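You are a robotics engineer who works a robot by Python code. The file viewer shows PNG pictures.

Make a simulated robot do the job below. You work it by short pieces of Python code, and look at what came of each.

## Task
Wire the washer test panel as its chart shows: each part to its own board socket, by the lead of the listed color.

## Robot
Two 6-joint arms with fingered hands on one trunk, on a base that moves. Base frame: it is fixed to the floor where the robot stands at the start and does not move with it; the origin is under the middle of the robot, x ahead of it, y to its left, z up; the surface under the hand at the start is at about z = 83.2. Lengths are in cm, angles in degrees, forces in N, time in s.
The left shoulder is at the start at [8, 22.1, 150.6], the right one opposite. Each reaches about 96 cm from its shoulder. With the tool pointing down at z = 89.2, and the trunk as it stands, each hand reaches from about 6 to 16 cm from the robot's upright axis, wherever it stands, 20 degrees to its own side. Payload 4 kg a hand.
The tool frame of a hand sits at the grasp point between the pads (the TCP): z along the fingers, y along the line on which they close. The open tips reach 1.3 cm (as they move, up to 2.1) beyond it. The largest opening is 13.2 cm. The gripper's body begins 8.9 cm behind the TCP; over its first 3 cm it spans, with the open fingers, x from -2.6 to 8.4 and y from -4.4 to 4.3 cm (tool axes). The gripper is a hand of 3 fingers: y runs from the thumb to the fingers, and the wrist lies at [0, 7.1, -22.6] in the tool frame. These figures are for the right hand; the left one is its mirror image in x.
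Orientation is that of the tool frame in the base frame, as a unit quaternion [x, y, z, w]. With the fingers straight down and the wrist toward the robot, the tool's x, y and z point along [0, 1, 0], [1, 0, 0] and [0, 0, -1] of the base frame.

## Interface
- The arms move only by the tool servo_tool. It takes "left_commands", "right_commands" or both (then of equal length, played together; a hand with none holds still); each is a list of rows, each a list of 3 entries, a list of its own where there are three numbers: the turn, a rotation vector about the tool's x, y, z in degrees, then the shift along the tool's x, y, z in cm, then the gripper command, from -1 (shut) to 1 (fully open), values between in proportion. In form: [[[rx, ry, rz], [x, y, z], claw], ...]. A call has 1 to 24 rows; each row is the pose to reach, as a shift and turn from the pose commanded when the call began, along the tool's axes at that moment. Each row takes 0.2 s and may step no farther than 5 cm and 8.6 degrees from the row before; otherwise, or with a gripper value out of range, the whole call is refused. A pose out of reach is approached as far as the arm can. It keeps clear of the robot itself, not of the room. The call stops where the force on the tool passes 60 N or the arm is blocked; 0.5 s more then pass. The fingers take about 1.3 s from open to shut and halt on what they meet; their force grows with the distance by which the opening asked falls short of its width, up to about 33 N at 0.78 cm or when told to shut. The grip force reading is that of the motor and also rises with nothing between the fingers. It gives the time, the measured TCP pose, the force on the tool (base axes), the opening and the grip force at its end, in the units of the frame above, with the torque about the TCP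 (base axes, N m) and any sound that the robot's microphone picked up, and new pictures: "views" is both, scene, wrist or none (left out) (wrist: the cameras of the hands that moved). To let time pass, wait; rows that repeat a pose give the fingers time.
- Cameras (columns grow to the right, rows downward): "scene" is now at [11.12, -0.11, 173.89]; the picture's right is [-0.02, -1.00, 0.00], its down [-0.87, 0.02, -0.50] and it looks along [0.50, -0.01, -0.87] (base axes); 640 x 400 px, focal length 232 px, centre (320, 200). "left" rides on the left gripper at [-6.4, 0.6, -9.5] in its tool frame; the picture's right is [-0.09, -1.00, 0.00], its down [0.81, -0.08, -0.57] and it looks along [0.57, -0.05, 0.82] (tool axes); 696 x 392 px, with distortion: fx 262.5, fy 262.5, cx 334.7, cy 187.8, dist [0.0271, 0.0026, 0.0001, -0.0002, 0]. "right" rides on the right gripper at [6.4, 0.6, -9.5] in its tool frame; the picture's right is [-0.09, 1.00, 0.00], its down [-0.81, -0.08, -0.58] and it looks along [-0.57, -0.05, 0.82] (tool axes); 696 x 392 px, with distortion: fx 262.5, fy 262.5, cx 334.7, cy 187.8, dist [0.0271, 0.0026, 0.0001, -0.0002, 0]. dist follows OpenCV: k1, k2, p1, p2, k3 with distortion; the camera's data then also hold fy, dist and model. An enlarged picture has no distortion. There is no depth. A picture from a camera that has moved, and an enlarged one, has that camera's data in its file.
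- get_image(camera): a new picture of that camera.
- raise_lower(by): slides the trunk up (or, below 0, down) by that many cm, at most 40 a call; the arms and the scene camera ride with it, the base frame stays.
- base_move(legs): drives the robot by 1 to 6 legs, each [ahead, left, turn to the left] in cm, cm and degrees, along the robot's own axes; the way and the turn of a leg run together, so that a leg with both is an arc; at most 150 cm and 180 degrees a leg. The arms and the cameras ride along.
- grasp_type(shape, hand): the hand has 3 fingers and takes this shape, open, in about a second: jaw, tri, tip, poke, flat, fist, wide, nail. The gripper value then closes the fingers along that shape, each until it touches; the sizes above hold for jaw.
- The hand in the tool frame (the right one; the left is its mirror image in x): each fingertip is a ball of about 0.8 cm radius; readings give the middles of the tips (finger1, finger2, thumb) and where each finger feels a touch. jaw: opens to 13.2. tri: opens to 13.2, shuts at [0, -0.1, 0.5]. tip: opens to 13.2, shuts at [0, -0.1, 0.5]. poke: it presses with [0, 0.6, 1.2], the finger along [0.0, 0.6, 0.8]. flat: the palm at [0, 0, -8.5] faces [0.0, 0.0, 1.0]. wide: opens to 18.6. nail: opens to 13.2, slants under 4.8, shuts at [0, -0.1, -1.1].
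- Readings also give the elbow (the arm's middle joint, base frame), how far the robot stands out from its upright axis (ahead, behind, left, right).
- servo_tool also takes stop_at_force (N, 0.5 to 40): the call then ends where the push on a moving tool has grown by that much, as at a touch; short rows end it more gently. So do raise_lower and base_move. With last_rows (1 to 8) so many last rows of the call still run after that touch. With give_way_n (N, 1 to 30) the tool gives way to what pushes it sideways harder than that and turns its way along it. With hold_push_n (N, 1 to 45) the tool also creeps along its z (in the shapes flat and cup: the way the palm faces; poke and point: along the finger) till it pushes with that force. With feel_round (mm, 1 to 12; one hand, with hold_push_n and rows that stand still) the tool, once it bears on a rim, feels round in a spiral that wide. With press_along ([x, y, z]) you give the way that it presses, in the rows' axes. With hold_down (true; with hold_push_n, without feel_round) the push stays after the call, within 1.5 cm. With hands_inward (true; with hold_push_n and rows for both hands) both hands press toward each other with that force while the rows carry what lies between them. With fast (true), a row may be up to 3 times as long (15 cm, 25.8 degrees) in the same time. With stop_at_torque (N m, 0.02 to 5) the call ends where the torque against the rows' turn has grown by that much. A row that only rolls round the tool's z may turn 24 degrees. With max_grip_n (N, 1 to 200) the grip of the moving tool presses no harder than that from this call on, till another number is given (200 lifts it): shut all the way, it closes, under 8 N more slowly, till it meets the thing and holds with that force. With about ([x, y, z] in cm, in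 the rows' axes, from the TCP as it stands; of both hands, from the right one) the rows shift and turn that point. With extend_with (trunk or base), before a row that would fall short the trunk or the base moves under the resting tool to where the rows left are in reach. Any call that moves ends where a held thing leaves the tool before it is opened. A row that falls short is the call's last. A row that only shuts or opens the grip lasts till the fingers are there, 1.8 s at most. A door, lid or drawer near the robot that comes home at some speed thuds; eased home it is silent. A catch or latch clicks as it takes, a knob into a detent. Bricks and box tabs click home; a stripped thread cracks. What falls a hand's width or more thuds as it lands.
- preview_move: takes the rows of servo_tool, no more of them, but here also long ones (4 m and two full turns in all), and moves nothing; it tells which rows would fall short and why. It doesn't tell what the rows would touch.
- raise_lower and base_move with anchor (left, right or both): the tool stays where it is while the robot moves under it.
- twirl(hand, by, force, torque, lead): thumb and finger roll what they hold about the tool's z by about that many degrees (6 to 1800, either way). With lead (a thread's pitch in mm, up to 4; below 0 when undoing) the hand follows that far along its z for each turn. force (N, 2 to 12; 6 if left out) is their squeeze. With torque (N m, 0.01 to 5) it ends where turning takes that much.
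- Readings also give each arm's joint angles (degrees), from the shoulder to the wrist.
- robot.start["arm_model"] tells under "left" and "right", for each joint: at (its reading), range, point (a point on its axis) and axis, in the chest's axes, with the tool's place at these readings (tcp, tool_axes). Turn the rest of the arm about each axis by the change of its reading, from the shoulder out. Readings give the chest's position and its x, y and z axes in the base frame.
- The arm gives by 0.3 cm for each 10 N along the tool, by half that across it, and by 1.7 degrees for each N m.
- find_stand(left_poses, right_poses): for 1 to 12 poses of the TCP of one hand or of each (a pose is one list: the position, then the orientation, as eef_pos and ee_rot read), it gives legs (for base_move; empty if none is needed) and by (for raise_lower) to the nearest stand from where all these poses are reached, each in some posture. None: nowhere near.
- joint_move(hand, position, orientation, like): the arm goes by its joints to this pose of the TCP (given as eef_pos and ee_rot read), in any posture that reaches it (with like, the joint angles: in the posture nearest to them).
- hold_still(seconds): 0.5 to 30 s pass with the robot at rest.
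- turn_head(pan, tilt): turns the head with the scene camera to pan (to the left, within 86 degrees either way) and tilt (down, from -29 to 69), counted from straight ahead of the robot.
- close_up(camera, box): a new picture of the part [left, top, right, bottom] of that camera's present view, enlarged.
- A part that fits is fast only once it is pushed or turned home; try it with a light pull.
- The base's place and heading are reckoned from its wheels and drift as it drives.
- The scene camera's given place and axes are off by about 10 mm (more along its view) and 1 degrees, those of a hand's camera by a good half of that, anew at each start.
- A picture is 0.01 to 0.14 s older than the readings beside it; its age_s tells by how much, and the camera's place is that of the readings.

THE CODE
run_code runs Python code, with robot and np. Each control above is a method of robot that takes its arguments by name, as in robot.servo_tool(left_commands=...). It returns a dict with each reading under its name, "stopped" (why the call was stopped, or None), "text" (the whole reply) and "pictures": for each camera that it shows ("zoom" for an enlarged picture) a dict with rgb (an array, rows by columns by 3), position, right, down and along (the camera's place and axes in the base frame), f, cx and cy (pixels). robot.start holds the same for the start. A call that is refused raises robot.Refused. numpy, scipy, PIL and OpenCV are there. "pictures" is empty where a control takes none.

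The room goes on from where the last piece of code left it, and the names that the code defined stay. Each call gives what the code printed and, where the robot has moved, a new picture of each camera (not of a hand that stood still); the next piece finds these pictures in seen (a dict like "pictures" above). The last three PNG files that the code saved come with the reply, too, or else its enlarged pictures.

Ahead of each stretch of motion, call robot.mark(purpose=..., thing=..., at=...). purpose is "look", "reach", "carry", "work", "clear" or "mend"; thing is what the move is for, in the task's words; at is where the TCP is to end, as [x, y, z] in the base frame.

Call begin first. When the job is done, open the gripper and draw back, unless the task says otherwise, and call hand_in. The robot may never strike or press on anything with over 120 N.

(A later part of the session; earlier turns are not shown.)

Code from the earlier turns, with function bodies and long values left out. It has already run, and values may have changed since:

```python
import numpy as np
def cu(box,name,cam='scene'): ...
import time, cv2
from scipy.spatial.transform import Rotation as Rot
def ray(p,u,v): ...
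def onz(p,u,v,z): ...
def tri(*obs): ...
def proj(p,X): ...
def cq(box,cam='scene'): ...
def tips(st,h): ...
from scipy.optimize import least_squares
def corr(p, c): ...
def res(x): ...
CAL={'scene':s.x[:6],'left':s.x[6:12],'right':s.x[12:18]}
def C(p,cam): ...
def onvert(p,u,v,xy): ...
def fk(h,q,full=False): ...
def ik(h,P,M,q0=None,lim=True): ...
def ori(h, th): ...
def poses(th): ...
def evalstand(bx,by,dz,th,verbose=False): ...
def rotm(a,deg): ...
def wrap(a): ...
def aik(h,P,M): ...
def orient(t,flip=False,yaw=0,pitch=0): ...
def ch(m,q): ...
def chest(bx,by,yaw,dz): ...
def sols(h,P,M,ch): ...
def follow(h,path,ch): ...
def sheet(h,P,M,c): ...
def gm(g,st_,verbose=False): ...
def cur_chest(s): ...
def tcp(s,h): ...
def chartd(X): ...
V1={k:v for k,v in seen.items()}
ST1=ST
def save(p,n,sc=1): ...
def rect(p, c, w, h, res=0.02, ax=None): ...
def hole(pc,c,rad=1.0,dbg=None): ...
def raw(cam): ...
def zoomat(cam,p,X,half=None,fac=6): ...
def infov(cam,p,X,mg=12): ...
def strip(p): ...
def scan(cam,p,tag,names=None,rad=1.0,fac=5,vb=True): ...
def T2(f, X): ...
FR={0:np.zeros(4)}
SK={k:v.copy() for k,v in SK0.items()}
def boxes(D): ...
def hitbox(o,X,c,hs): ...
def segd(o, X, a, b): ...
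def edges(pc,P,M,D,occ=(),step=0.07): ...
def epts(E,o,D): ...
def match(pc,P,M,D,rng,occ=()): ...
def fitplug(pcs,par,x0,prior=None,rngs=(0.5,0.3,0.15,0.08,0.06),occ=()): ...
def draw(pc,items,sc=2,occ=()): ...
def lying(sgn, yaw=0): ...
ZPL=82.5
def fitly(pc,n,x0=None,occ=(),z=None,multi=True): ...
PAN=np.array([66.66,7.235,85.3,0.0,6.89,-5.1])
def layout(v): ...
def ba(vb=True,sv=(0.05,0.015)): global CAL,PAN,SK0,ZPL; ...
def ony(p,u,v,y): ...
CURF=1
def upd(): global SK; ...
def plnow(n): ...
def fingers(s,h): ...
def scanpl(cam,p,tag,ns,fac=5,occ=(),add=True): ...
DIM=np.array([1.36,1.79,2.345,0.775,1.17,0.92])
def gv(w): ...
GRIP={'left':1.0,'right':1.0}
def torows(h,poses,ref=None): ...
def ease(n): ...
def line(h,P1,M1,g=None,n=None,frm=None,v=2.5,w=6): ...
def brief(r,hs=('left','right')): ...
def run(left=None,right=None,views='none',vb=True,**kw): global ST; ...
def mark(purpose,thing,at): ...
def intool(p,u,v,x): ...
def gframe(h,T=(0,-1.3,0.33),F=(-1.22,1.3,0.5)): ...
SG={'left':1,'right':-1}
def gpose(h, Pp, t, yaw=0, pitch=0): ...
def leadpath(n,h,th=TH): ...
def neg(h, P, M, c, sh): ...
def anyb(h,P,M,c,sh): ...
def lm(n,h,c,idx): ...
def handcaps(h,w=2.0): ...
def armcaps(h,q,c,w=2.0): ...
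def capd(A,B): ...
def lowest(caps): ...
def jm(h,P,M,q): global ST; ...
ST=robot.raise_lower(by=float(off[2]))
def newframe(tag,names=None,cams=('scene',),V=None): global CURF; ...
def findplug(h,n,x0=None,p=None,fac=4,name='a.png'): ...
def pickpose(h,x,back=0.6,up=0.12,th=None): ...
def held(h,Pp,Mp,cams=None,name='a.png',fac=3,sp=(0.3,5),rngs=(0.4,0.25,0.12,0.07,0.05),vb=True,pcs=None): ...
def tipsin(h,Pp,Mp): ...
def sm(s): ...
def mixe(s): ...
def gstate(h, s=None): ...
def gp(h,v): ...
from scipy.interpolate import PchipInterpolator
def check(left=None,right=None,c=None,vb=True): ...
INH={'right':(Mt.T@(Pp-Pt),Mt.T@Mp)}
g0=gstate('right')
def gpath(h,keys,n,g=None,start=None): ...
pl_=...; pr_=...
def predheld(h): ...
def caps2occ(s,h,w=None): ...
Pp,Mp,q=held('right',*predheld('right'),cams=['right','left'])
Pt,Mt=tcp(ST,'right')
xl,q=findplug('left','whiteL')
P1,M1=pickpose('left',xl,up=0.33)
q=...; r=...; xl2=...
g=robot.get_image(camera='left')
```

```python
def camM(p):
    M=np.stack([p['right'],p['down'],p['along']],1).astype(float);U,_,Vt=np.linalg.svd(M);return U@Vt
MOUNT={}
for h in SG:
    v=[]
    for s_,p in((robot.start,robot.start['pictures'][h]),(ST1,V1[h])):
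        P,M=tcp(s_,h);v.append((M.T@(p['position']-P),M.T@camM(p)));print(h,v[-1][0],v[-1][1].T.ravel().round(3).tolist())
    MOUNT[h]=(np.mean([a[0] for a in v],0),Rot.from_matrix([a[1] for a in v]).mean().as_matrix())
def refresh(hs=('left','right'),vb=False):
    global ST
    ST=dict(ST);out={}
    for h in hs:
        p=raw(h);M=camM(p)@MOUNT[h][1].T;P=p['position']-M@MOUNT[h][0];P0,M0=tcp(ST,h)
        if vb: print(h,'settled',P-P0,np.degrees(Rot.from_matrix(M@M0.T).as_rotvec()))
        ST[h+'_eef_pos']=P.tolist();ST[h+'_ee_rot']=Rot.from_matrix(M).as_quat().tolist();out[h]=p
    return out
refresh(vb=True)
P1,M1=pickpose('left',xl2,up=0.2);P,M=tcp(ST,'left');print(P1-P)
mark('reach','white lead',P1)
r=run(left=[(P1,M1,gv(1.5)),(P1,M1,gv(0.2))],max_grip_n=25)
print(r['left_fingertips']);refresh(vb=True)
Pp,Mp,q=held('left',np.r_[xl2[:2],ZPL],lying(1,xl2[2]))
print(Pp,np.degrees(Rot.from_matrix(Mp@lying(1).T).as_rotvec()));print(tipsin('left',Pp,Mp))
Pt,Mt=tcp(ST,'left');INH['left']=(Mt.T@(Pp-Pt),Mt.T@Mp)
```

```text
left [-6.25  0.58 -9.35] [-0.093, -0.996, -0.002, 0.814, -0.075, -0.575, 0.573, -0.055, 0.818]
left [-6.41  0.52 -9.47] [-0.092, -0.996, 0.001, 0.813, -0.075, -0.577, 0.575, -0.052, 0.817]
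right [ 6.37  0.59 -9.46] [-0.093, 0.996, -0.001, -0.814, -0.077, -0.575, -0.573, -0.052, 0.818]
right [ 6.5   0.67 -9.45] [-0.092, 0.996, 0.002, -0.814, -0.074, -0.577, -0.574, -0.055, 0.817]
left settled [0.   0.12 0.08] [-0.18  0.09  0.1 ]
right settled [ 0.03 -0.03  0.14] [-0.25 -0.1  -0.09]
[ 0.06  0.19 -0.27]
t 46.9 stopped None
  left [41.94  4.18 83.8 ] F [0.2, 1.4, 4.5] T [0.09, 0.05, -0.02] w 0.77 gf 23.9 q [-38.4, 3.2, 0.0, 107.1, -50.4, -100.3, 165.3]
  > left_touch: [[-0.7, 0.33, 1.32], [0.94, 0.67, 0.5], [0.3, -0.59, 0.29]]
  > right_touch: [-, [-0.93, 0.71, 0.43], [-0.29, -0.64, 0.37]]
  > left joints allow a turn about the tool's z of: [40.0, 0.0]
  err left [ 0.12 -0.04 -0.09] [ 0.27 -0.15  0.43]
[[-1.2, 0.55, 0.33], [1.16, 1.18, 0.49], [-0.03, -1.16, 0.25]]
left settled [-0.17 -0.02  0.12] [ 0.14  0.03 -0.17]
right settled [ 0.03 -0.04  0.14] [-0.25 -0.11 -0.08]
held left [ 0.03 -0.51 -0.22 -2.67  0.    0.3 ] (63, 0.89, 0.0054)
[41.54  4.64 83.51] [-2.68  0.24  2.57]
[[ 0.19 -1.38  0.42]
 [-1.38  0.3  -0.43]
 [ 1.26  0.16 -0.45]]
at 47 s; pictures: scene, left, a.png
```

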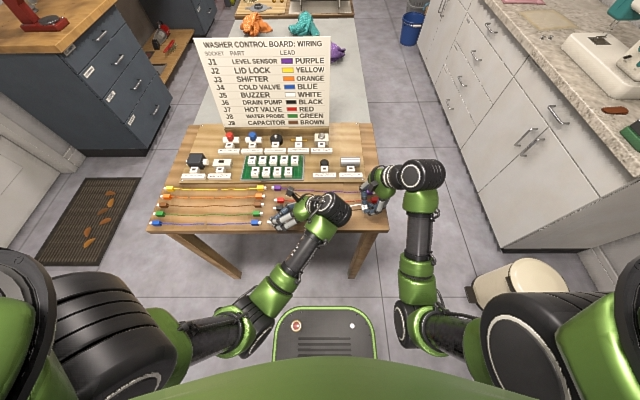

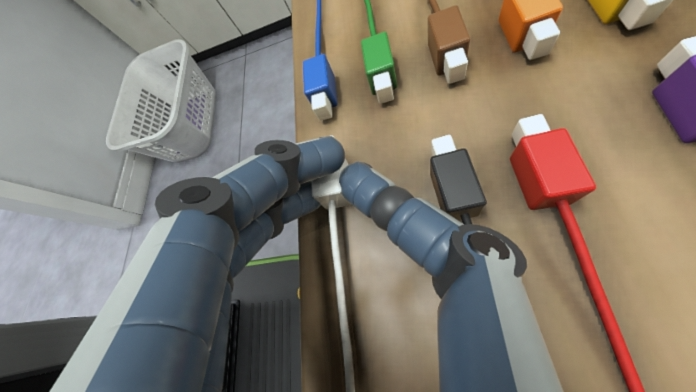

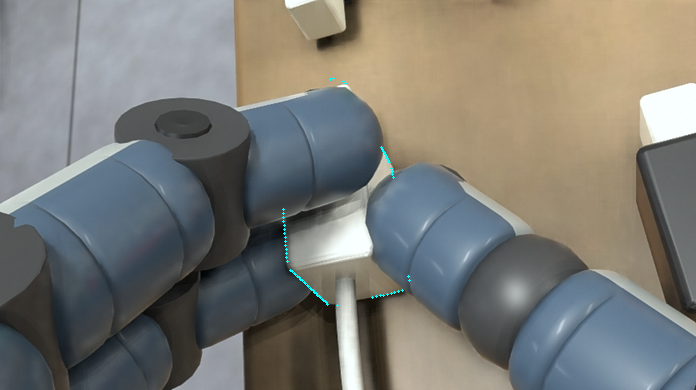

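```python
def held(h,Pp,Mp,cams=None,name='a.png',fac=3,sp=(0.2,0.05,0.05,8,3,3),rngs=(0.3,0.2,0.12,0.07,0.05),vb=True,pcs=None):
    occ=caps2occ(ST,'left')+caps2occ(ST,'right')
    if pcs is None: pcs=[C(zoomat(h,raw(h),Pp+Mp[:,2]*0.3,fac=fac),h)]
    c=np.array([0,0,-0.55])
    def par(x):
        M=Mp@Rot.from_rotvec(np.radians(x[3:])).as_matrix();return Pp+Mp@(x[:3]+c)-M@c,M,DIM
    x,q=fitplug(pcs,par,np.zeros(6),prior=lambda x:2.5*x/np.array(sp),rngs=rngs,occ=occ)
    it=par(x)
    if name: save(np.concatenate([cv2.resize(draw(pc,[it],1,occ),(696,390)) for pc in pcs],1),name)
    if vb: print('held',h,x,q)
    return it[0],it[1],q
for h in SG: MOUNT[h]=(np.array([-6.4*SG[h],0.6,-9.46]),MOUNT[h][1])
refresh()
Pp,Mp,q=held('left',np.r_[xl2[:2],ZPL],lying(1,xl2[2]));print(tipsin('left',Pp,Mp))
def setinh(h,Pp,Mp):
    Pt,Mt=tcp(ST,h);INH[h]=(Mt.T@(Pp-Pt),Mt.T@Mp)
setinh('left',Pp,Mp)
def upright(h): return rotm([0,0,1],PAN[3]+FR[CURF][2])@rotm([1,0,0],-90*SG[h])@lying(SG[h])
def plugpose(h,tip,Mp=None):
    Mp=upright(h) if Mp is None else Mp
    M=Mp@INH[h][1].T;return np.array(tip)-Mp[:,2]*2.1-M@INH[h][0],M
def tostate(h,P,M):
    return gstate(h,{h+'_eef_pos':P,h+'_ee_rot':Rot.from_matrix(M).as_quat()})
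for h,sn in(('left','J5'),('right','BUZ')):
    P,M=plugpose(h,SK[sn]+[0,0,1]);print(h,tostate(h,P,M))
    for stand in((2,-5.5,0,-12),(4,-5.5,0,-10),(5,-5.5,0,-8)):
        print(stand,neg(h,P,M,chest(*stand),1)[0],neg(h,P+[-6,0,6],M,chest(*stand),1)[0],neg(h,P+[0,0,-2],M,chest(*stand),1)[0])
```

```text
held left [ 0.44 -1.85 -0.74  0.55  3.39  4.76] (90, 0.81, 0.0075)
[[-0.3   0.06  1.02]
 [-1.67  1.81 -0.01]
 [ 0.94  1.47  0.13]]
left [ 66.24  -2.52  88.56 -31.93   4.83   3.68]
(2, -5.5, 0, -12) 3.516354497628953 -6.2002345520303095 6.053746025875
(4, -5.5, 0, -10) 4.691083776977678 -4.990684401498925 7.339864675539673
(5, -5.5, 0, -8) 6.68989011618271 -3.254245903358452 9.518719404067667
right [ 61.52 -11.72  89.16 -27.76   2.42   1.86]
(2, -5.5, 0, -12) 9.814846324539246 1.1789775082770575 12.104789800724348
(4, -5.5, 0, -10) 11.211109013237234 2.7116213837683176 13.588078034879715
(5, -5.5, 0, -8) 13.181715077395921 4.63436729862201 15.670150169683183
at 47 s; pictures: a.png
```

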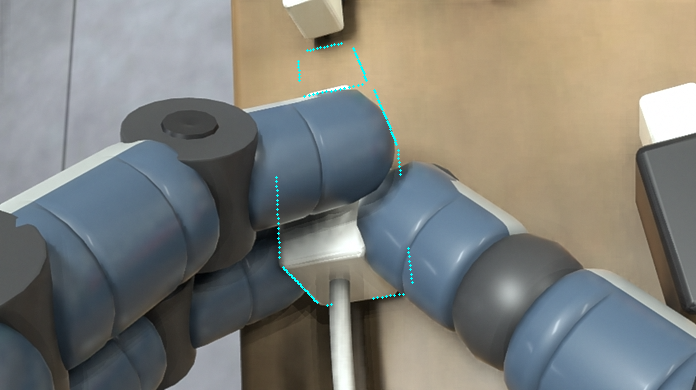

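```python
def colscore(V,col):
    # V: ...x3 float rgb -> likelihood that it is the plug's colour
    r,g,b=V[...,0],V[...,1],V[...,2];mx=V.max(-1);mn=V.min(-1);s=(mx-mn)/(mx+1)
    hsv=cv2.cvtColor(np.ascontiguousarray(V.reshape(-1,1,3)/255.,dtype=np.float32),cv2.COLOR_RGB2HSV).reshape(V.shape);H=hsv[...,0]
    def hd(h0): return np.abs((H-h0+180)%360-180)
    if col=='white': ok=(s<0.26)&(mx>85)&(b<r*1.10+4)
    elif col=='black': ok=(s<0.35)&(mx<105)&(b<r*1.15+5)
    elif col=='red': ok=(hd(0)<14)&(s>0.5)
    elif col=='orange': ok=(hd(22)<14)&(s>0.5)
    elif col=='yellow': ok=(hd(52)<13)&(s>0.5)
    elif col=='green': ok=(hd(125)<35)&(s>0.3)
    elif col=='blue': ok=(hd(220)<18)&(s>0.5)
    elif col=='purple': ok=(hd(280)<30)&(s>0.3)
    elif col=='brown': ok=(hd(20)<12)&(s>0.3)
    return ok.astype(float)
def match(pc,P,M,D,rng,occ=(),col=None):
    E=edges(pc,P,M,D,occ)
    if len(E)<3: return None
    o=M.T@(pc['position']-P);X,N=epts(E,o,D)
    uv=proj(pc,P+X@M.T);n2=proj(pc,P+(X+0.01*N)@M.T)-uv;sc=np.linalg.norm(n2,axis=1)/0.01;n2/=np.linalg.norm(n2,axis=1)[:,None]
    if '_f' not in pc: pc['_f']=cv2.GaussianBlur(pc['rgb'].astype(np.float32),(0,0),0.8)
    R_=max(3,int(rng*np.median(sc)));k=4;s=np.arange(-R_-k,R_+k+1)
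    G=(uv[:,None]+s[None,:,None]*n2[:,None]-0.5).astype(np.float32)
    V=cv2.remap(pc['_f'],G[...,0],G[...,1],cv2.INTER_LINEAR,borderMode=cv2.BORDER_REPLICATE)
    n=len(s);g=np.linalg.norm(V[:,k+1:n-k+1]-V[:,k-1:n-k-1],axis=2);ss=s[k:n-k];w=g*np.exp(-0.5*(ss/(R_*0.9))**2);cin=np.ones_like(w)
    if col:
        cs=np.where((E[:,0]==0)[:,None],colscore(V,col),colscore(V,'white'));cin=cs[:,:n-2*k];w=w*(0.02+cin)*(1-0.6*cs[:,2*k:])
    b=np.clip(w.argmax(1),1,g.shape[1]-2);ar=np.arange(len(E));g0,g1,g2=g[ar,b-1],g[ar,b],g[ar,b+1]
    off=ss[b]+np.clip(0.5*(g0-g2)/np.minimum(g0-2*g1+g2,-1e-3),-1,1)
    H,W=pc['rgb'].shape[:2];ok=(g1>8)&(uv[:,0]>2)&(uv[:,0]<W-2)&(uv[:,1]>2)&(uv[:,1]<H-2)&(cin[ar,b]>0)
    if ok.sum()<3: return None
    return E[ok],(uv+off[:,None]*n2)[ok],n2[ok],sc[ok],np.minimum(g1[ok]/25,1)
def fitplug(pcs,par,x0,prior=None,rngs=(0.5,0.3,0.15,0.08,0.06),occ=(),col=None,shift=False):
    x=np.array(x0,float);nx=len(x)
    for rng in rngs:
        P,M,D=par(x);ms=[(pc,match(pc,P,M,D,rng,occ,col)) for pc in pcs];ms=[m for m in ms if m[1] is not None];c=max(0.015,rng*0.2)
        if not ms: return x,(0,0,9)
        def res(y,raw=False):
            P,M,D=par(y);r=[]
            for pc,(E,t,n2,sc,w) in ms:
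                X,_=epts(E,M.T@(pc['position']-P),D);d=((proj(pc,P+X@M.T)-t)*n2).sum(1)/sc
                r.append(d if raw else np.sign(d)*c*np.sqrt(np.log1p((d/c)**2))*w/pc.get('sig',0.03))
            if prior is not None and not raw: r.append(prior(y))
            return np.concatenate(r)
        s=least_squares(res,x,max_nfev=25);x=s.x
    d=res(x,True);fitplug.last=(s,ms)
    return x,(len(d),round(float(np.mean(np.abs(d)<0.02)),2),round(float(np.median(np.abs(d))),4))
COL={'left':'white','right':'white'}
def held(h,Pp,Mp,name='a.png',fac=3,sp=(0.2,0.05,0.05,8,3,3),rngs=(0.3,0.2,0.12,0.07,0.05),vb=True,pcs=None):
    occ=caps2occ(ST,'left')+caps2occ(ST,'right')
    if pcs is None: pcs=[C(zoomat(h,raw(h),Pp+Mp[:,2]*0.3,fac=fac),h)]
    c=np.array([0,0,-0.55])
    def par(x):
        M=Mp@Rot.from_rotvec(np.radians(x[3:])).as_matrix();return Pp+Mp@(x[:3]+c)-M@c,M,DIM
    x,q=fitplug(pcs,par,np.zeros(6),prior=lambda x:x/np.array(sp),rngs=rngs,occ=occ,col=COL[h])
    it=par(x);ims=[]
    for pc in pcs:
        im=draw(pc,[it],1,())
        for p2,m in fitplug.last[1]:
            if p2 is pc:
                for u,v in m[1]: cv2.circle(im,(int(u),int(v)),1,(255,0,0),-1)
        ims.append(cv2.resize(im,(696,390)))
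    if name: save(np.concatenate(ims,0) if len(ims)<3 else np.concatenate([np.concatenate(ims[:2],1),np.concatenate((ims[2:]+[ims[0]*0])[:2],1)],0),name)
    if vb:
        J=fitplug.last[0].jac;print('held',h,x,q,'sd',np.sqrt(np.diag(np.linalg.inv(J.T@J))))
    return it[0],it[1],q
Pp,Mp,q=held('left',np.r_[xl2[:2],ZPL],lying(1,xl2[2]));print(tipsin('left',Pp,Mp));setinh('left',Pp,Mp)
Pp,Mp,q=held('right',*predheld('right'),name='b.png');print(tipsin('right',Pp,Mp))
```

```text
held left [-0.21  0.   -0.02 -4.62  1.25  0.72] (16, 1.0, 0.0039) sd [0.04 0.05 0.04 4.43 2.47 2.79]
[[ 0.4  -1.9   0.17]
 [-1.13 -0.17 -0.66]
 [ 1.5  -0.33 -0.62]]
held right [ 0.1   0.    0.02  0.1  -2.67 -3.8 ] (47, 0.96, 0.0032) sd [0.02 0.04 0.02 1.37 1.77 0.85]
[[ 0.59  1.48  0.06]
 [-1.42 -0.21 -0.53]
 [ 1.31 -0.07 -0.53]]
at 47 s; pictures: a.png, b.png
```

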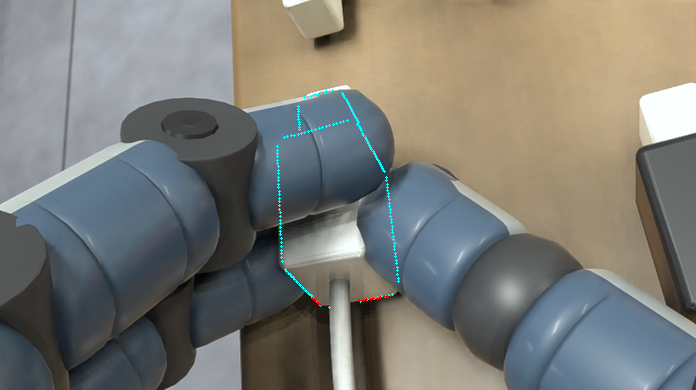

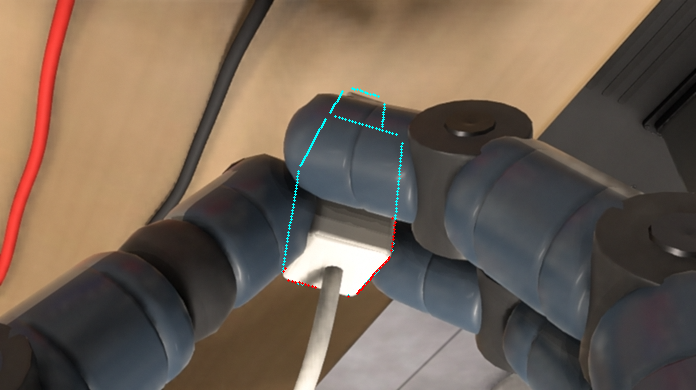

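```python
setinh('right',Pp,Mp)
def standnow(): 
    c,R=cur_chest(ST);return np.array([c[0]-0.8,c[1],c[2]-150.5])
def goto(bx,by,dz,order='up'):
    global ST
    d=np.array([bx,by,dz])-standnow();hd=ST['robot x, y, heading'][2];c,R=cur_chest(ST);yaw=np.degrees(np.arctan2(R[1,0],R[0,0]))
    def rl():
        global ST
        if abs(d[2])>0.5:
            ST=robot.raise_lower(by=float(d[2]))
            if ST['stopped']: print('RL stopped',ST['stopped'])
    def bm():
        global ST
        if np.hypot(*d[:2])>0.5:
            l=rotm([0,0,1],-yaw)@np.r_[d[:2],0];ST=robot.base_move(legs=[[float(l[0]),float(l[1]),0.0]])
            if ST['stopped']: print('BM stopped',ST['stopped'])
    (rl(),bm()) if order=='up' else (bm(),rl())
    brief(ST);print('stand',standnow(),yaw)
mark('carry','white lead',tcp(ST,'left')[0]+[7.5,5,17])
goto(6,-6.5,-6)
print(ST['left_fingertips'],ST['right_fingertips'])
```

```text
t 51.7 stopped None
  left [ 49.73   9.24 100.77] F [0.5, -0.3, -0.7] T [0.0, -0.05, 0.02] w 0.68 gf 11.2 q [-38.4, 3.1, 0.0, 107.0, -50.3, -100.2, 165.3]
  right [ 52.44 -20.02 104.64] F [-0.8, -0.7, -0.9] T [-0.02, 0.01, 0.0] w 0.47 gf 8.2 q [-0.4, 2.0, 0.0, 128.7, 29.3, -95.6, 165.5]
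  > left_touch: [-, [0.96, 0.7, 0.41], [0.17, -0.5, 0.4]]
  > right_touch: [-, [-0.92, 0.73, 0.51], [-0.27, -0.48, 0.42]]
stand [ 6.   -6.45 -6.04] -0.04583661383198991
[[-1.19, 0.01, 0.13], [1.16, 1.18, 0.49], [-0.03, -1.16, 0.25]] [[1.2, 0.09, 0.2], [-1.24, 1.19, 0.53], [0.08, -1.08, 0.43]]
at 52 s; pictures: scene, right, left
```

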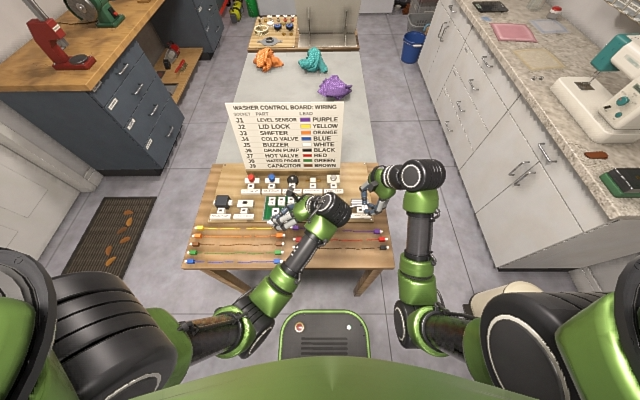

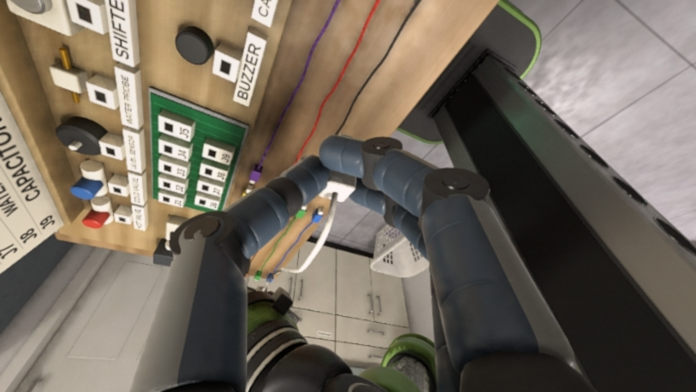

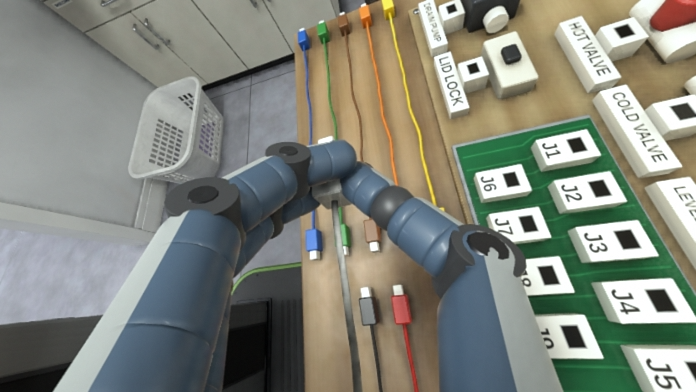

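```python
V=dict(seen);newframe('v5',cams=('scene','left','right'));dv,s=ba(vb=False);upd();print(FR[CURF],CAL,PAN)
for k,v in dv.items():
    if k[0]=='v5': print(k,v)
refresh()
def planh(h,keys,n,g=None,c=None,want=5,start=None):
    # as gpath, with a yaw (and if needed pitch) bump that keeps the wrist off its limits
    c=cur_chest(ST) if c is None else c;base=gpath(h,keys,n,g,start);S=[tostate(h,P,M) for P,M,_ in base];best=None
    u=np.arange(1,n+1)/n
    for amp in(0,4,8,12,16,20,25):
        for pk in((0.5,) if amp==0 else (0.5,0.65,0.35)):
            b=np.where(u<pk,np.sin(np.pi/2*u/pk),np.sin(np.pi/2*(1-u)/(1-pk)))
            out=[(*gp(h,s_+[0,0,0,0,-SG[h]*amp*bb,0]),r[2]) for s_,bb,r in zip(S,b,base)]
            ms=[neg(h,P,M,c,1)[0] for P,M,_ in out];m=min(ms);need=min(want,ms[-1]-0.5,neg(h,*(tcp(ST,h) if start is None else gp(h,start)),c,1)[0]-0.5)
            if best is None or m>best[0]: best=(m,out,amp)
            if m>=need: return out
    print('planh weak',h,best[0],best[2]);return best[1]
tgt={}
for h,sn in(('left','J5'),('right','BUZ')):
    Pp,Mp,q=held(h,*predheld(h),name=None);setinh(h,Pp,Mp)
    tgt[h]=tostate(h,*plugpose(h,SK[sn]+[0,0,1.5]));print(h,gstate(h),tgt[h])
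pa={}
for h in SG:
    g0=gstate(h);mid=g0+(tgt[h]-g0)*0.6;mid[2]=max(mid[2],95)
    pa[h]=planh(h,[(0.6,mid),(1,tgt[h])],18)
c_=check(pa['left'],pa['right']);print(c_)
pv=robot.preview_move(left_commands=torows('left',pa['left']),right_commands=torows('right',pa['right']));print(pv['text'][:200])
if c_[0]>2 and c_[1]>2 and c_[2]:
    mark('carry','white lead',pa['left'][-1][0]);r=run(pa['left'],pa['right']);refresh(vb=True)
    save(cq([260,150,400,238]),'a.png',2)
```

```text
[ 0.16 -0.14 -0.04  0.  ] {'scene': array([ 0.57, -1.22, -0.66, -0.63, -0.17, -1.14]), 'left': array([ 0.09, -0.33,  0.02,  0.07, -0.01, -0.1 ]), 'right': array([-0.06,  0.31,  0.15, -0.12,  0.22, -0.96])} [66.59  7.21 85.52 -0.01  6.91 -5.1 ]
('v5', 'left') [ 0.02  0.07 -0.05  0.02 -0.02 -0.01]
('v5', 'right') [ 0.02  0.08  0.02  0.02 -0.01  0.01]
('v5', 'scene') [ 0.02  0.02 -0.07  0.   -0.   -0.  ]
held left [ 0.08 -0.03  0.05  1.39  1.04 -1.38] (35, 1.0, 0.0022) sd [0.02 0.04 0.02 1.09 0.67 1.16]
left [ 49.5    9.26 100.01  58.21   2.94  -0.12] [ 66.85  -0.77  89.79 -28.28  -0.54   2.53]
held right [-0.07 -0.    0.06  1.99 -1.02  1.32] (54, 0.78, 0.005) sd [0.02 0.04 0.03 0.83 0.69 0.82]
right [ 52.32 -19.41 104.52 -12.1    6.13  -0.11] [ 61.63 -11.82  89.73 -25.65  -0.    -1.84]
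margins {'left': (5.6, 7, [-22.0, 8.0, 0.0, 109.0, -11.0, -87.0, 166.0]), 'right': (6.5, 0, [-1.0, 3.0, 0.0, 126.0, 29.0, -94.0, 166.0])} 
 arms (6.8, 'wrist', 'hand', 0) low {'left': (87.8, 'u1', 17), 'right': (87.9, 'u1', 17)} step [1.5 5.5]
(5.6, 6.8, np.True_)
every row is in reach
left fingertips at the last pose, as now bent (base frame): [[67.6, 0.8, 89.4], [65.4, -0.7, 90.0], [68.0, -0.7, 89.9]]
right fingertips at the last pose, as now bent (base frame
t 56.9 stopped None
  left [67.05 -0.25 90.07] F [0.5, 0.1, 0.4] T [0.01, 0.02, 0.02] w 0.68 gf 11.3 q [-2.6, 15.6, 0.0, 80.3, 42.8, -62.1, 158.2]
  right [ 61.57 -12.41  89.8 ] F [-0.9, -0.1, 0.4] T [-0.02, 0.02, -0.02] w 0.49 gf 8.8 q [-5.0, 4.8, 0.0, 94.4, 38.9, -59.9, 159.7]
  > left_touch: [-, [0.92, 0.61, 0.5], [0.25, -0.54, 0.22]]
  > right_touch: [-, [-0.83, 0.71, 0.52], [-0.31, -0.49, 0.4]]
  > left joints allow a turn about the tool's z of: [110.0, -10.0]
  > right joints allow a turn about the tool's z of: [10.0, -100.0]
  err left [-0.09 -0.16  0.21] [ 0.1  -0.13 -0.24]
  err right [-0.34  0.08 -0.05] [0.05 0.06 0.19]
left settled [-0.01  0.24 -0.07] [0.11 0.12 0.  ]
right settled [0.06 0.11 0.08] [-0.22 -0.03 -0.15]
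at 57 s; pictures: scene, right, left, a.png
```

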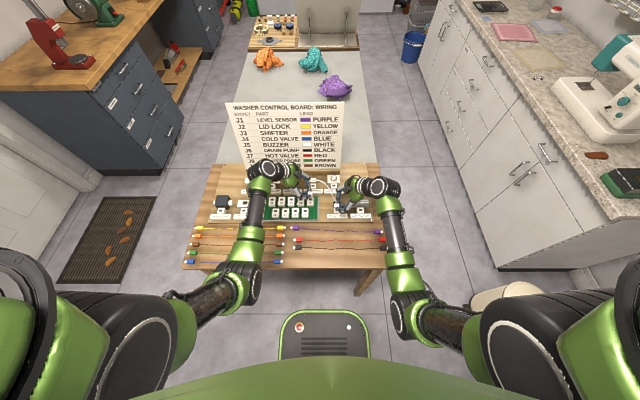

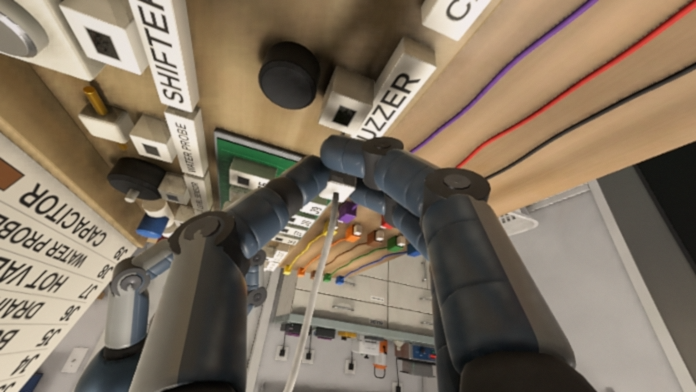

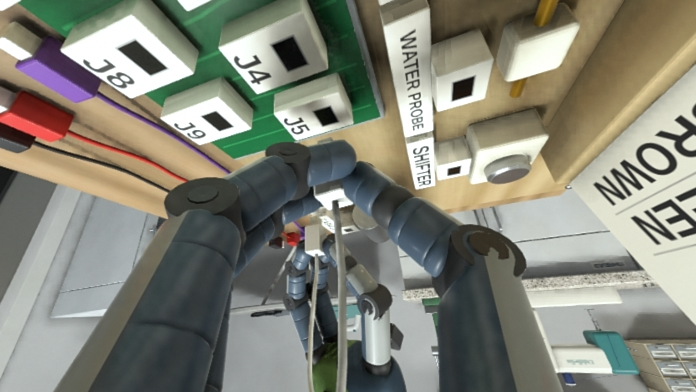

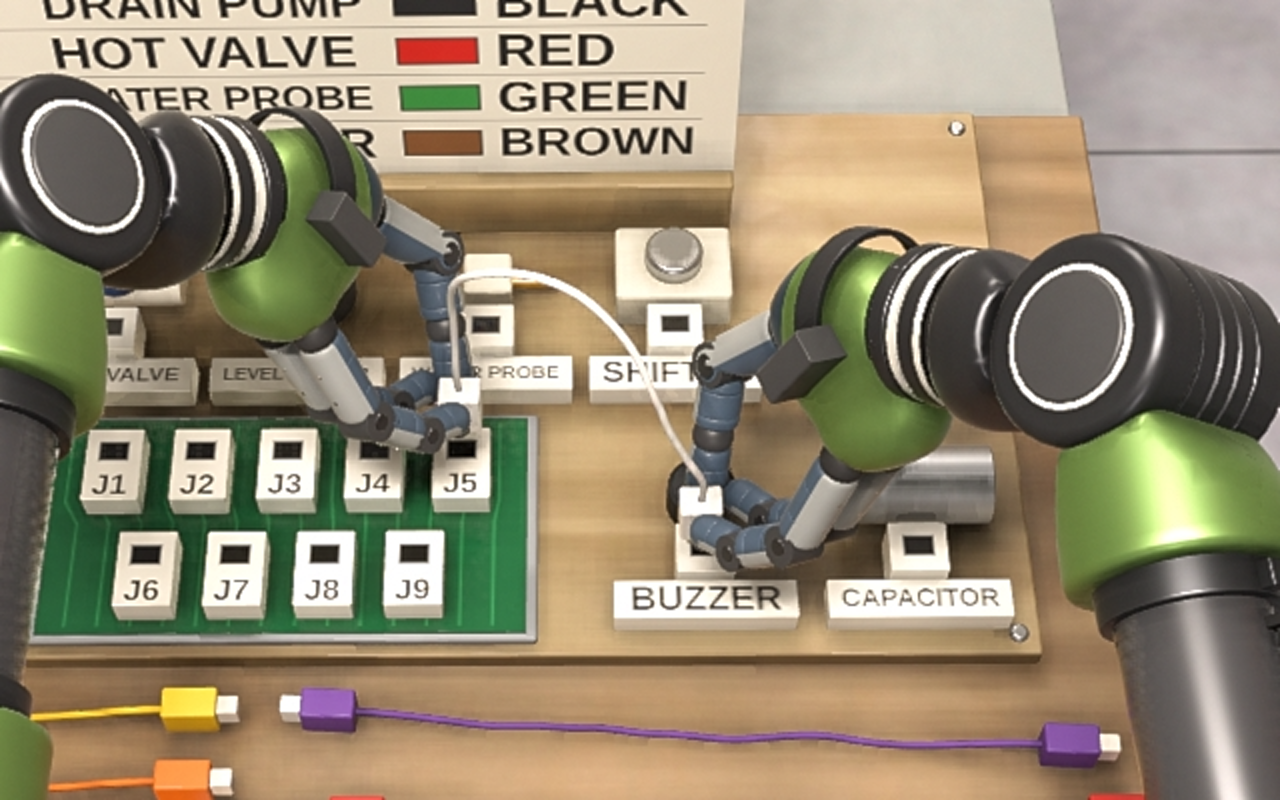

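```python
def holeobs(cam,p,names,fac=4,rad=0.6):
    out=[]
    for n in names:
        if not infov(cam,p,SK[n],8): continue
        d=np.linalg.norm(SK[n]-p['position']);f=fac if d>14 else 3
        z=zoomat(cam,p,SK[n],fac=6 if cam=='scene' else f);zc_=C(z,cam);o=hole(zc_,SK[n],rad)
        if o is not None: out.append((n,strip(z),proj(zc_,o[0]),o[0]-SK[n]))
    return out
def viewfix(cam,obs,vb=True,sr=0.15,st=0.12):
    # small pose change of this view so that the holes fall where the map has them
    if not obs: 
        if vb: print(cam,'no holes')
        return np.zeros(6)
    def res(x):
        r=[x[:3]/sr,x[3:]/st]
        for n,p,uv,_ in obs:
            pc=corr(p,CAL[cam]+x);d=(SK[n]-pc['position'])@pc['along'];e=(proj(pc,SK[n])-uv)*d/pc['f']/(0.01+0.0003*d)
            r.append(np.sign(e)*2.5*np.sqrt(np.log1p((e/2.5)**2)))
        return np.concatenate(r)
    s=least_squares(res,np.zeros(6))
    if vb: print(cam,'fix',s.x,[(n,d[:2].round(2).tolist()) for n,_,_,d in obs][:6],'n',len(obs),'res',round(float(np.abs(s.fun[6:]).max()),1))
    return s.x
FREE=set(SK)
def look(hs=('left','right'),vb=True):
    global VF,PV
    PV=refresh();PV['scene']=raw('scene');VF={}
    for cam in PV:
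        p=PV[cam];ns=[n for n in SK if n in FREE and (cam=='scene' or np.linalg.norm(SK[n]-p['position'])<30)]
        VF[cam]=viewfix(cam,holeobs(cam,p,ns),vb)
def CV(z,cam): return corr(z,CAL[cam]+VF[cam])
def truetcp(h):
    # tool pose as the hand camera sees it against the panel
    a=C(PV[h],h);b=CV(PV[h],h);R=camM(b)@camM(a).T;P,M=tcp(ST,h)
    return b['position']+R@(P-a['position']),R@M
look()
ims=[]
for h in SG:
    Pp,Mp=predheld(h);pcs=[]
    for cam in(h,'left' if h=='right' else 'right','scene'):
        pc=CV(zoomat(cam,PV[cam],Pp+Mp[:,2]*0.8,fac=3.5 if cam==h else 6),cam);pcs.append(pc)
    Pt,Mt=truetcp(h);Pp,Mp=Pt+Mt@INH[h][0],Mt@INH[h][1]
    Pp,Mp,q=held(h,Pp,Mp,pcs=pcs,name='a.png' if h=='left' else 'b.png',sp=(0.15,0.12,0.12,6,4,4))
    print('tip err',Pp+Mp[:,2]*2.1-SK['J5' if h=='left' else 'BUZ'],'rot',np.degrees(Rot.from_matrix(Mp@upright(h).T).as_rotvec()))
```

```text
left fix [-0.08  0.18  0.02  0.14  0.09  0.15] [('J4', [-0.09, 0.25]), ('J5', [-0.09, 0.29]), ('J8', [-0.08, 0.26]), ('J9', [-0.09, 0.28]), ('WATER', [-0.13, 0.28]), ('SHIFTER', [-0.16, 0.36])] n 6 res 0.7
right fix [-0.   -0.03 -0.02 -0.06  0.04 -0.01] [('WATER', [-0.1, -0.12]), ('SHIFTER', [-0.1, -0.08])] n 2 res 0.1
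scene fix [ 0.02  0.02 -0.06  0.03 -0.01 -0.01] [('J1', [-0.02, 0.05]), ('J2', [-0.02, 0.06]), ('J3', [-0.02, 0.04]), ('J6', [-0.02, 0.07]), ('J7', [-0.03, 0.06]), ('J8', [-0.04, 0.06])] n 12 res 0.3
held left [ 0.06 -0.04 -0.02 -1.65 -2.98  0.39] (162, 0.72, 0.0068) sd [0.01 0.01 0.01 0.25 0.3  0.5 ]
tip err [-0.08 -0.18  1.7 ] rot [-1.55  2.9  -0.49]
held right [-0.06 -0.21  0.14 -1.26  0.94 -0.05] (310, 0.73, 0.0087) sd [0.   0.   0.   0.27 0.23 0.4 ]
tip err [-0.25  0.36  1.43] rot [-1.41 -0.93  0.07]
at 57 s; pictures: a.png, b.png
```

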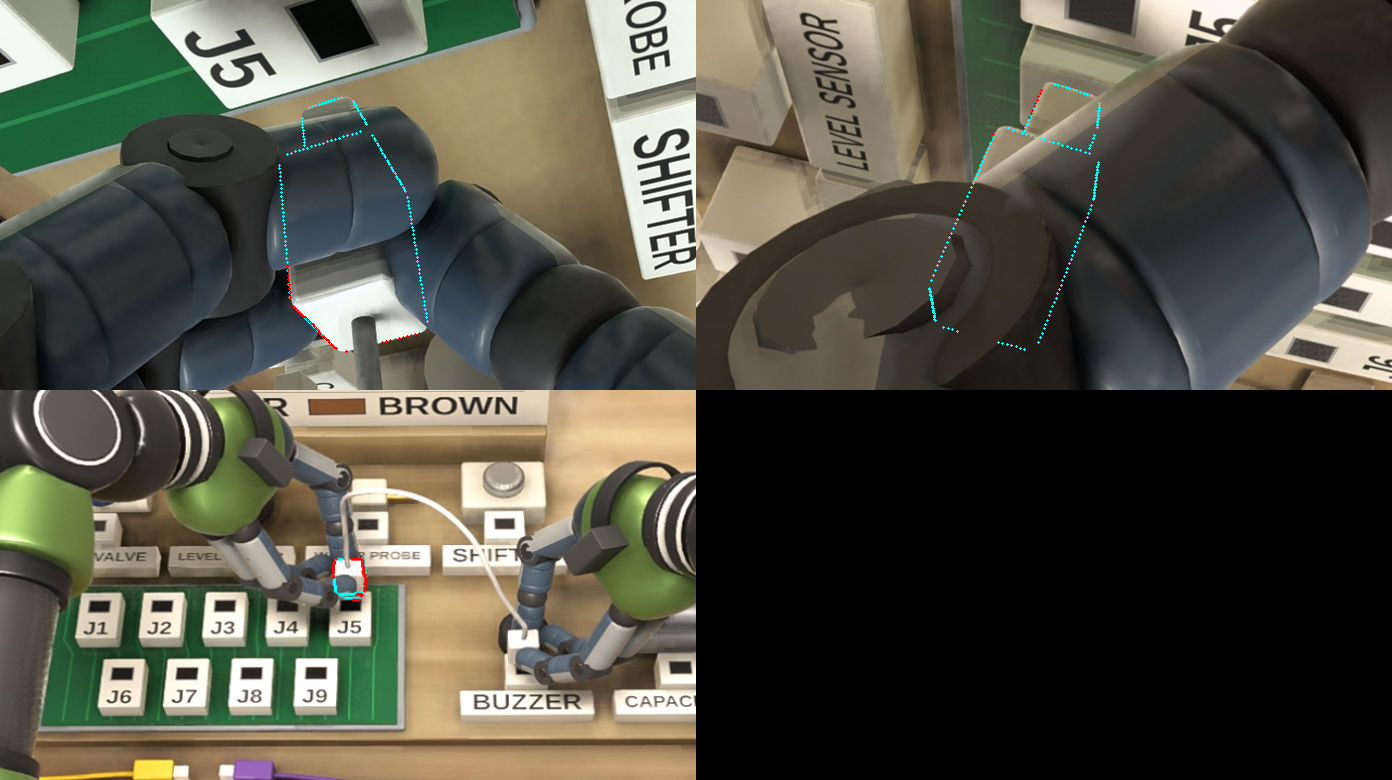

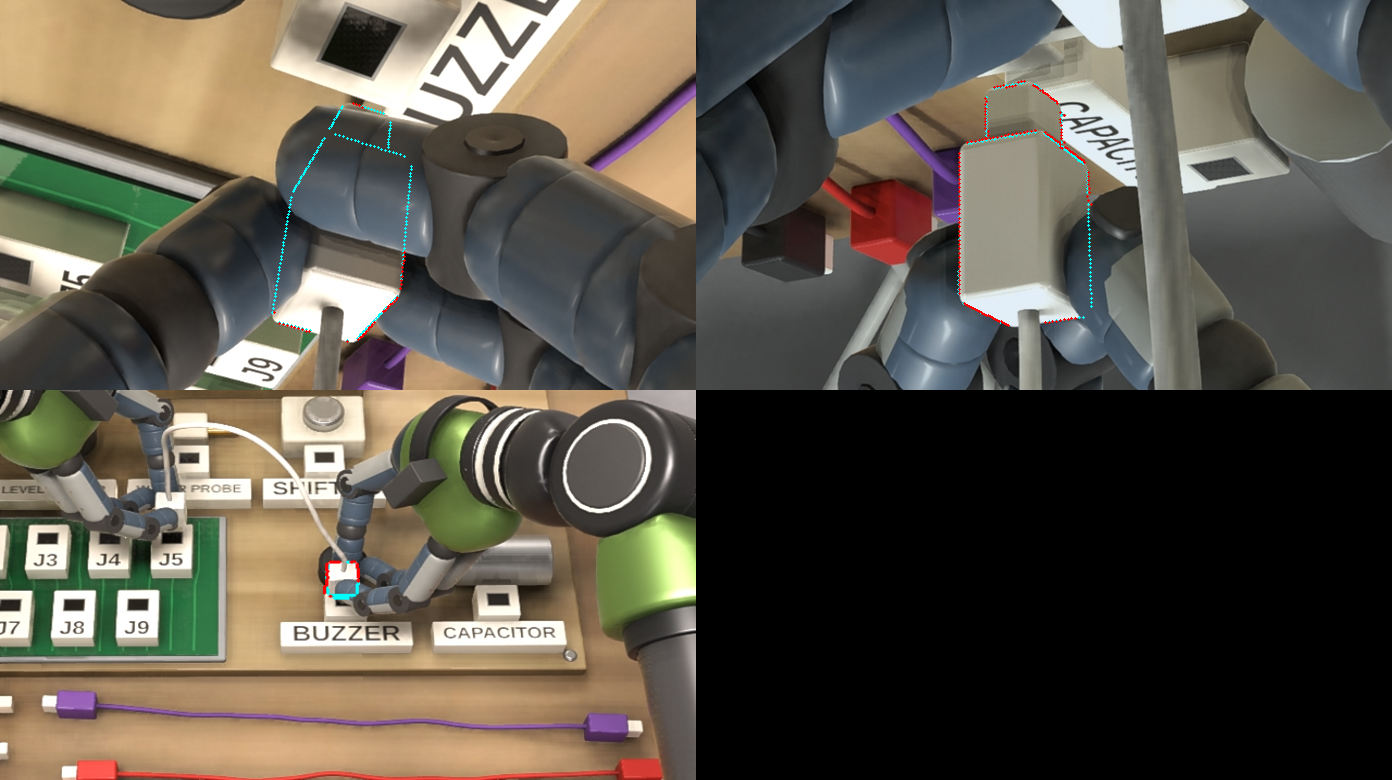

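```python
MEAS={}
def measure(h,sn,name=None,sp=(0.12,0.1,0.1,5,3,3),cams=None):
    Pt,Mt=truetcp(h);Pp,Mp=Pt+Mt@INH[h][0],Mt@INH[h][1];pcs=[];oh='left' if h=='right' else 'right'
    for cam in cams or (h,oh,'scene'):
        if not infov(cam,PV[cam],Pp,10): continue
        pc=CV(zoomat(cam,PV[cam],Pp+Mp[:,2]*0.8,fac=3.5 if cam==h else 6),cam);pc['sig']=0.03 if cam==h else 0.045;pcs.append(pc)
    Pp,Mp,q=held(h,Pp,Mp,pcs=pcs,name=name or ('a.png' if h=='left' else 'b.png'),sp=sp,rngs=(0.3,0.2,0.12,0.07,0.05))
    INH[h]=(Mt.T@(Pp-Pt),Mt.T@Mp);e=Pp+Mp[:,2]*2.1-SK[sn];rv=np.degrees(Rot.from_matrix(Mp@upright(h).T).as_rotvec())
    MEAS[h]=(Pp,Mp);print('  ',h,sn,'tip err',e,'rot',rv,'pts',[len(m[1][0]) for m in fitplug.last[1]])
    return e,rv,q
def aim(h,sn,dz,d=(0,0)):
    # reported tool pose that puts the blade tip dz over the hole
    Pp,Mp=MEAS[h];Md=upright(h);Pd=SK[sn]+[d[0],d[1],dz+2.1];Pt,Mt=truetcp(h);R=Md@Mp.T
    P,M=tcp(ST,h);return P+(Pd+R@(Pt-Pp)-Pt),R@M
for h,sn in(('left','J5'),('right','BUZ')): measure(h,sn,sp=(0.15,0.12,0.12,6,4,4))
pa={h:line(h,*aim(h,sn,0.35),n=3) for h,sn in(('left','J5'),('right','BUZ'))}
print(check(pa['left'],pa['right']))
mark('carry','white lead',pa['left'][-1][0]);r=run(pa['left'],pa['right'])
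look()
for h,sn in(('left','J5'),('right','BUZ')): measure(h,sn)
```

```text
held left [ 0.06 -0.03 -0.02 -1.64 -3.11  0.17] (164, 0.74, 0.0063) sd [0.01 0.01 0.01 0.35 0.45 0.6 ]
   left J5 tip err [-0.08 -0.19  1.7 ] rot [-1.54  3.03 -0.26] pts [44, 14, 106]
held right [-0.07 -0.21  0.14 -1.1   1.15 -0.14] (312, 0.75, 0.0083) sd [0.01 0.01 0.01 0.37 0.29 0.51]
   right BUZ tip err [-0.24  0.36  1.43] rot [-1.25 -1.15  0.16] pts [44, 171, 97]
margins {'left': (15.0, 0, [-3.0, 16.0, 0.0, 79.0, 43.0, -61.0, 157.0]), 'right': (12.6, 0, [-5.0, 6.0, 0.0, 93.0, 39.0, -60.0, 159.0])} 
 arms (9.7, 'l1', 't2', 0) low {'left': (86.7, 'u1', 2), 'right': (86.8, 'u1', 2)} step [0.5 1.4]
(12.6, 9.7, np.True_)
t 58.2 stopped None
  left [67.    0.02 88.77] F [0.1, -0.1, 0.0] T [0.03, 0.02, -0.02] w 0.68 gf 11.4 q [-3.1, 13.9, 0.0, 80.7, 42.5, -58.8, 155.4]
  right [ 61.98 -12.88  88.71] F [-1.0, -0.6, 0.7] T [0.05, 0.01, 0.03] w 0.49 gf 8.7 q [-3.7, 5.6, 0.0, 91.2, 41.1, -59.2, 158.0]
  > left_touch: [-, [0.87, 0.63, 0.49], [0.22, -0.6, 0.32]]
  > right_touch: [-, [-0.92, 0.66, 0.57], [-0.3, -0.47, 0.39]]
  > left joints allow a turn about the tool's z of: [120.0, -10.0]
  > right joints allow a turn about the tool's z of: [10.0, -100.0]
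  err left [ 0.04 -0.08  0.07] [-0.29  0.32 -0.11]
  err right [ 0.06 -0.15 -0.06] [-0.02 -0.24 -0.21]
left fix [-0.08  0.04  0.05  0.03  0.06  0.09] [('J4', [0.01, 0.14]), ('J8', [0.02, 0.14]), ('J9', [0.03, 0.15]), ('WATER', [-0.01, 0.18]), ('SHIFTER', [-0.02, 0.25])] n 5 res 0.6
right fix [ 0.08 -0.01 -0.07 -0.05  0.02  0.01] [('J8', [-0.05, 0.06]), ('WATER', [-0.06, -0.05]), ('SHIFTER', [-0.07, -0.05])] n 3 res 0.3
scene fix [ 0.02  0.02 -0.05  0.02 -0.01 -0.01] [('J2', [-0.02, 0.05]), ('J3', [-0.01, 0.03]), ('J6', [-0.02, 0.06]), ('J7', [-0.03, 0.06]), ('J8', [-0.04, 0.05]), ('J9', [-0.03, 0.05])] n 11 res 0.4
held left [-0.    0.01 -0.   -0.37 -1.01 -0.08] (148, 0.76, 0.0061) sd [0.01 0.01 0.01 0.41 0.69 0.57]
   left J5 tip err [-0.08  0.02  0.37] rot [-0.45  1.25 -0.04] pts [40, 108]
held right [-0.01  0.01 -0.    0.1  -0.04 -0.06] (306, 0.82, 0.0063) sd [0.01 0.01 0.01 0.31 0.27 0.44]
   right BUZ tip err [ 0.12 -0.12  0.3 ] rot [-0.03 -0.06 -0.24] pts [45, 164, 97]
at 58 s; pictures: scene, right, left, a.png, b.png
```

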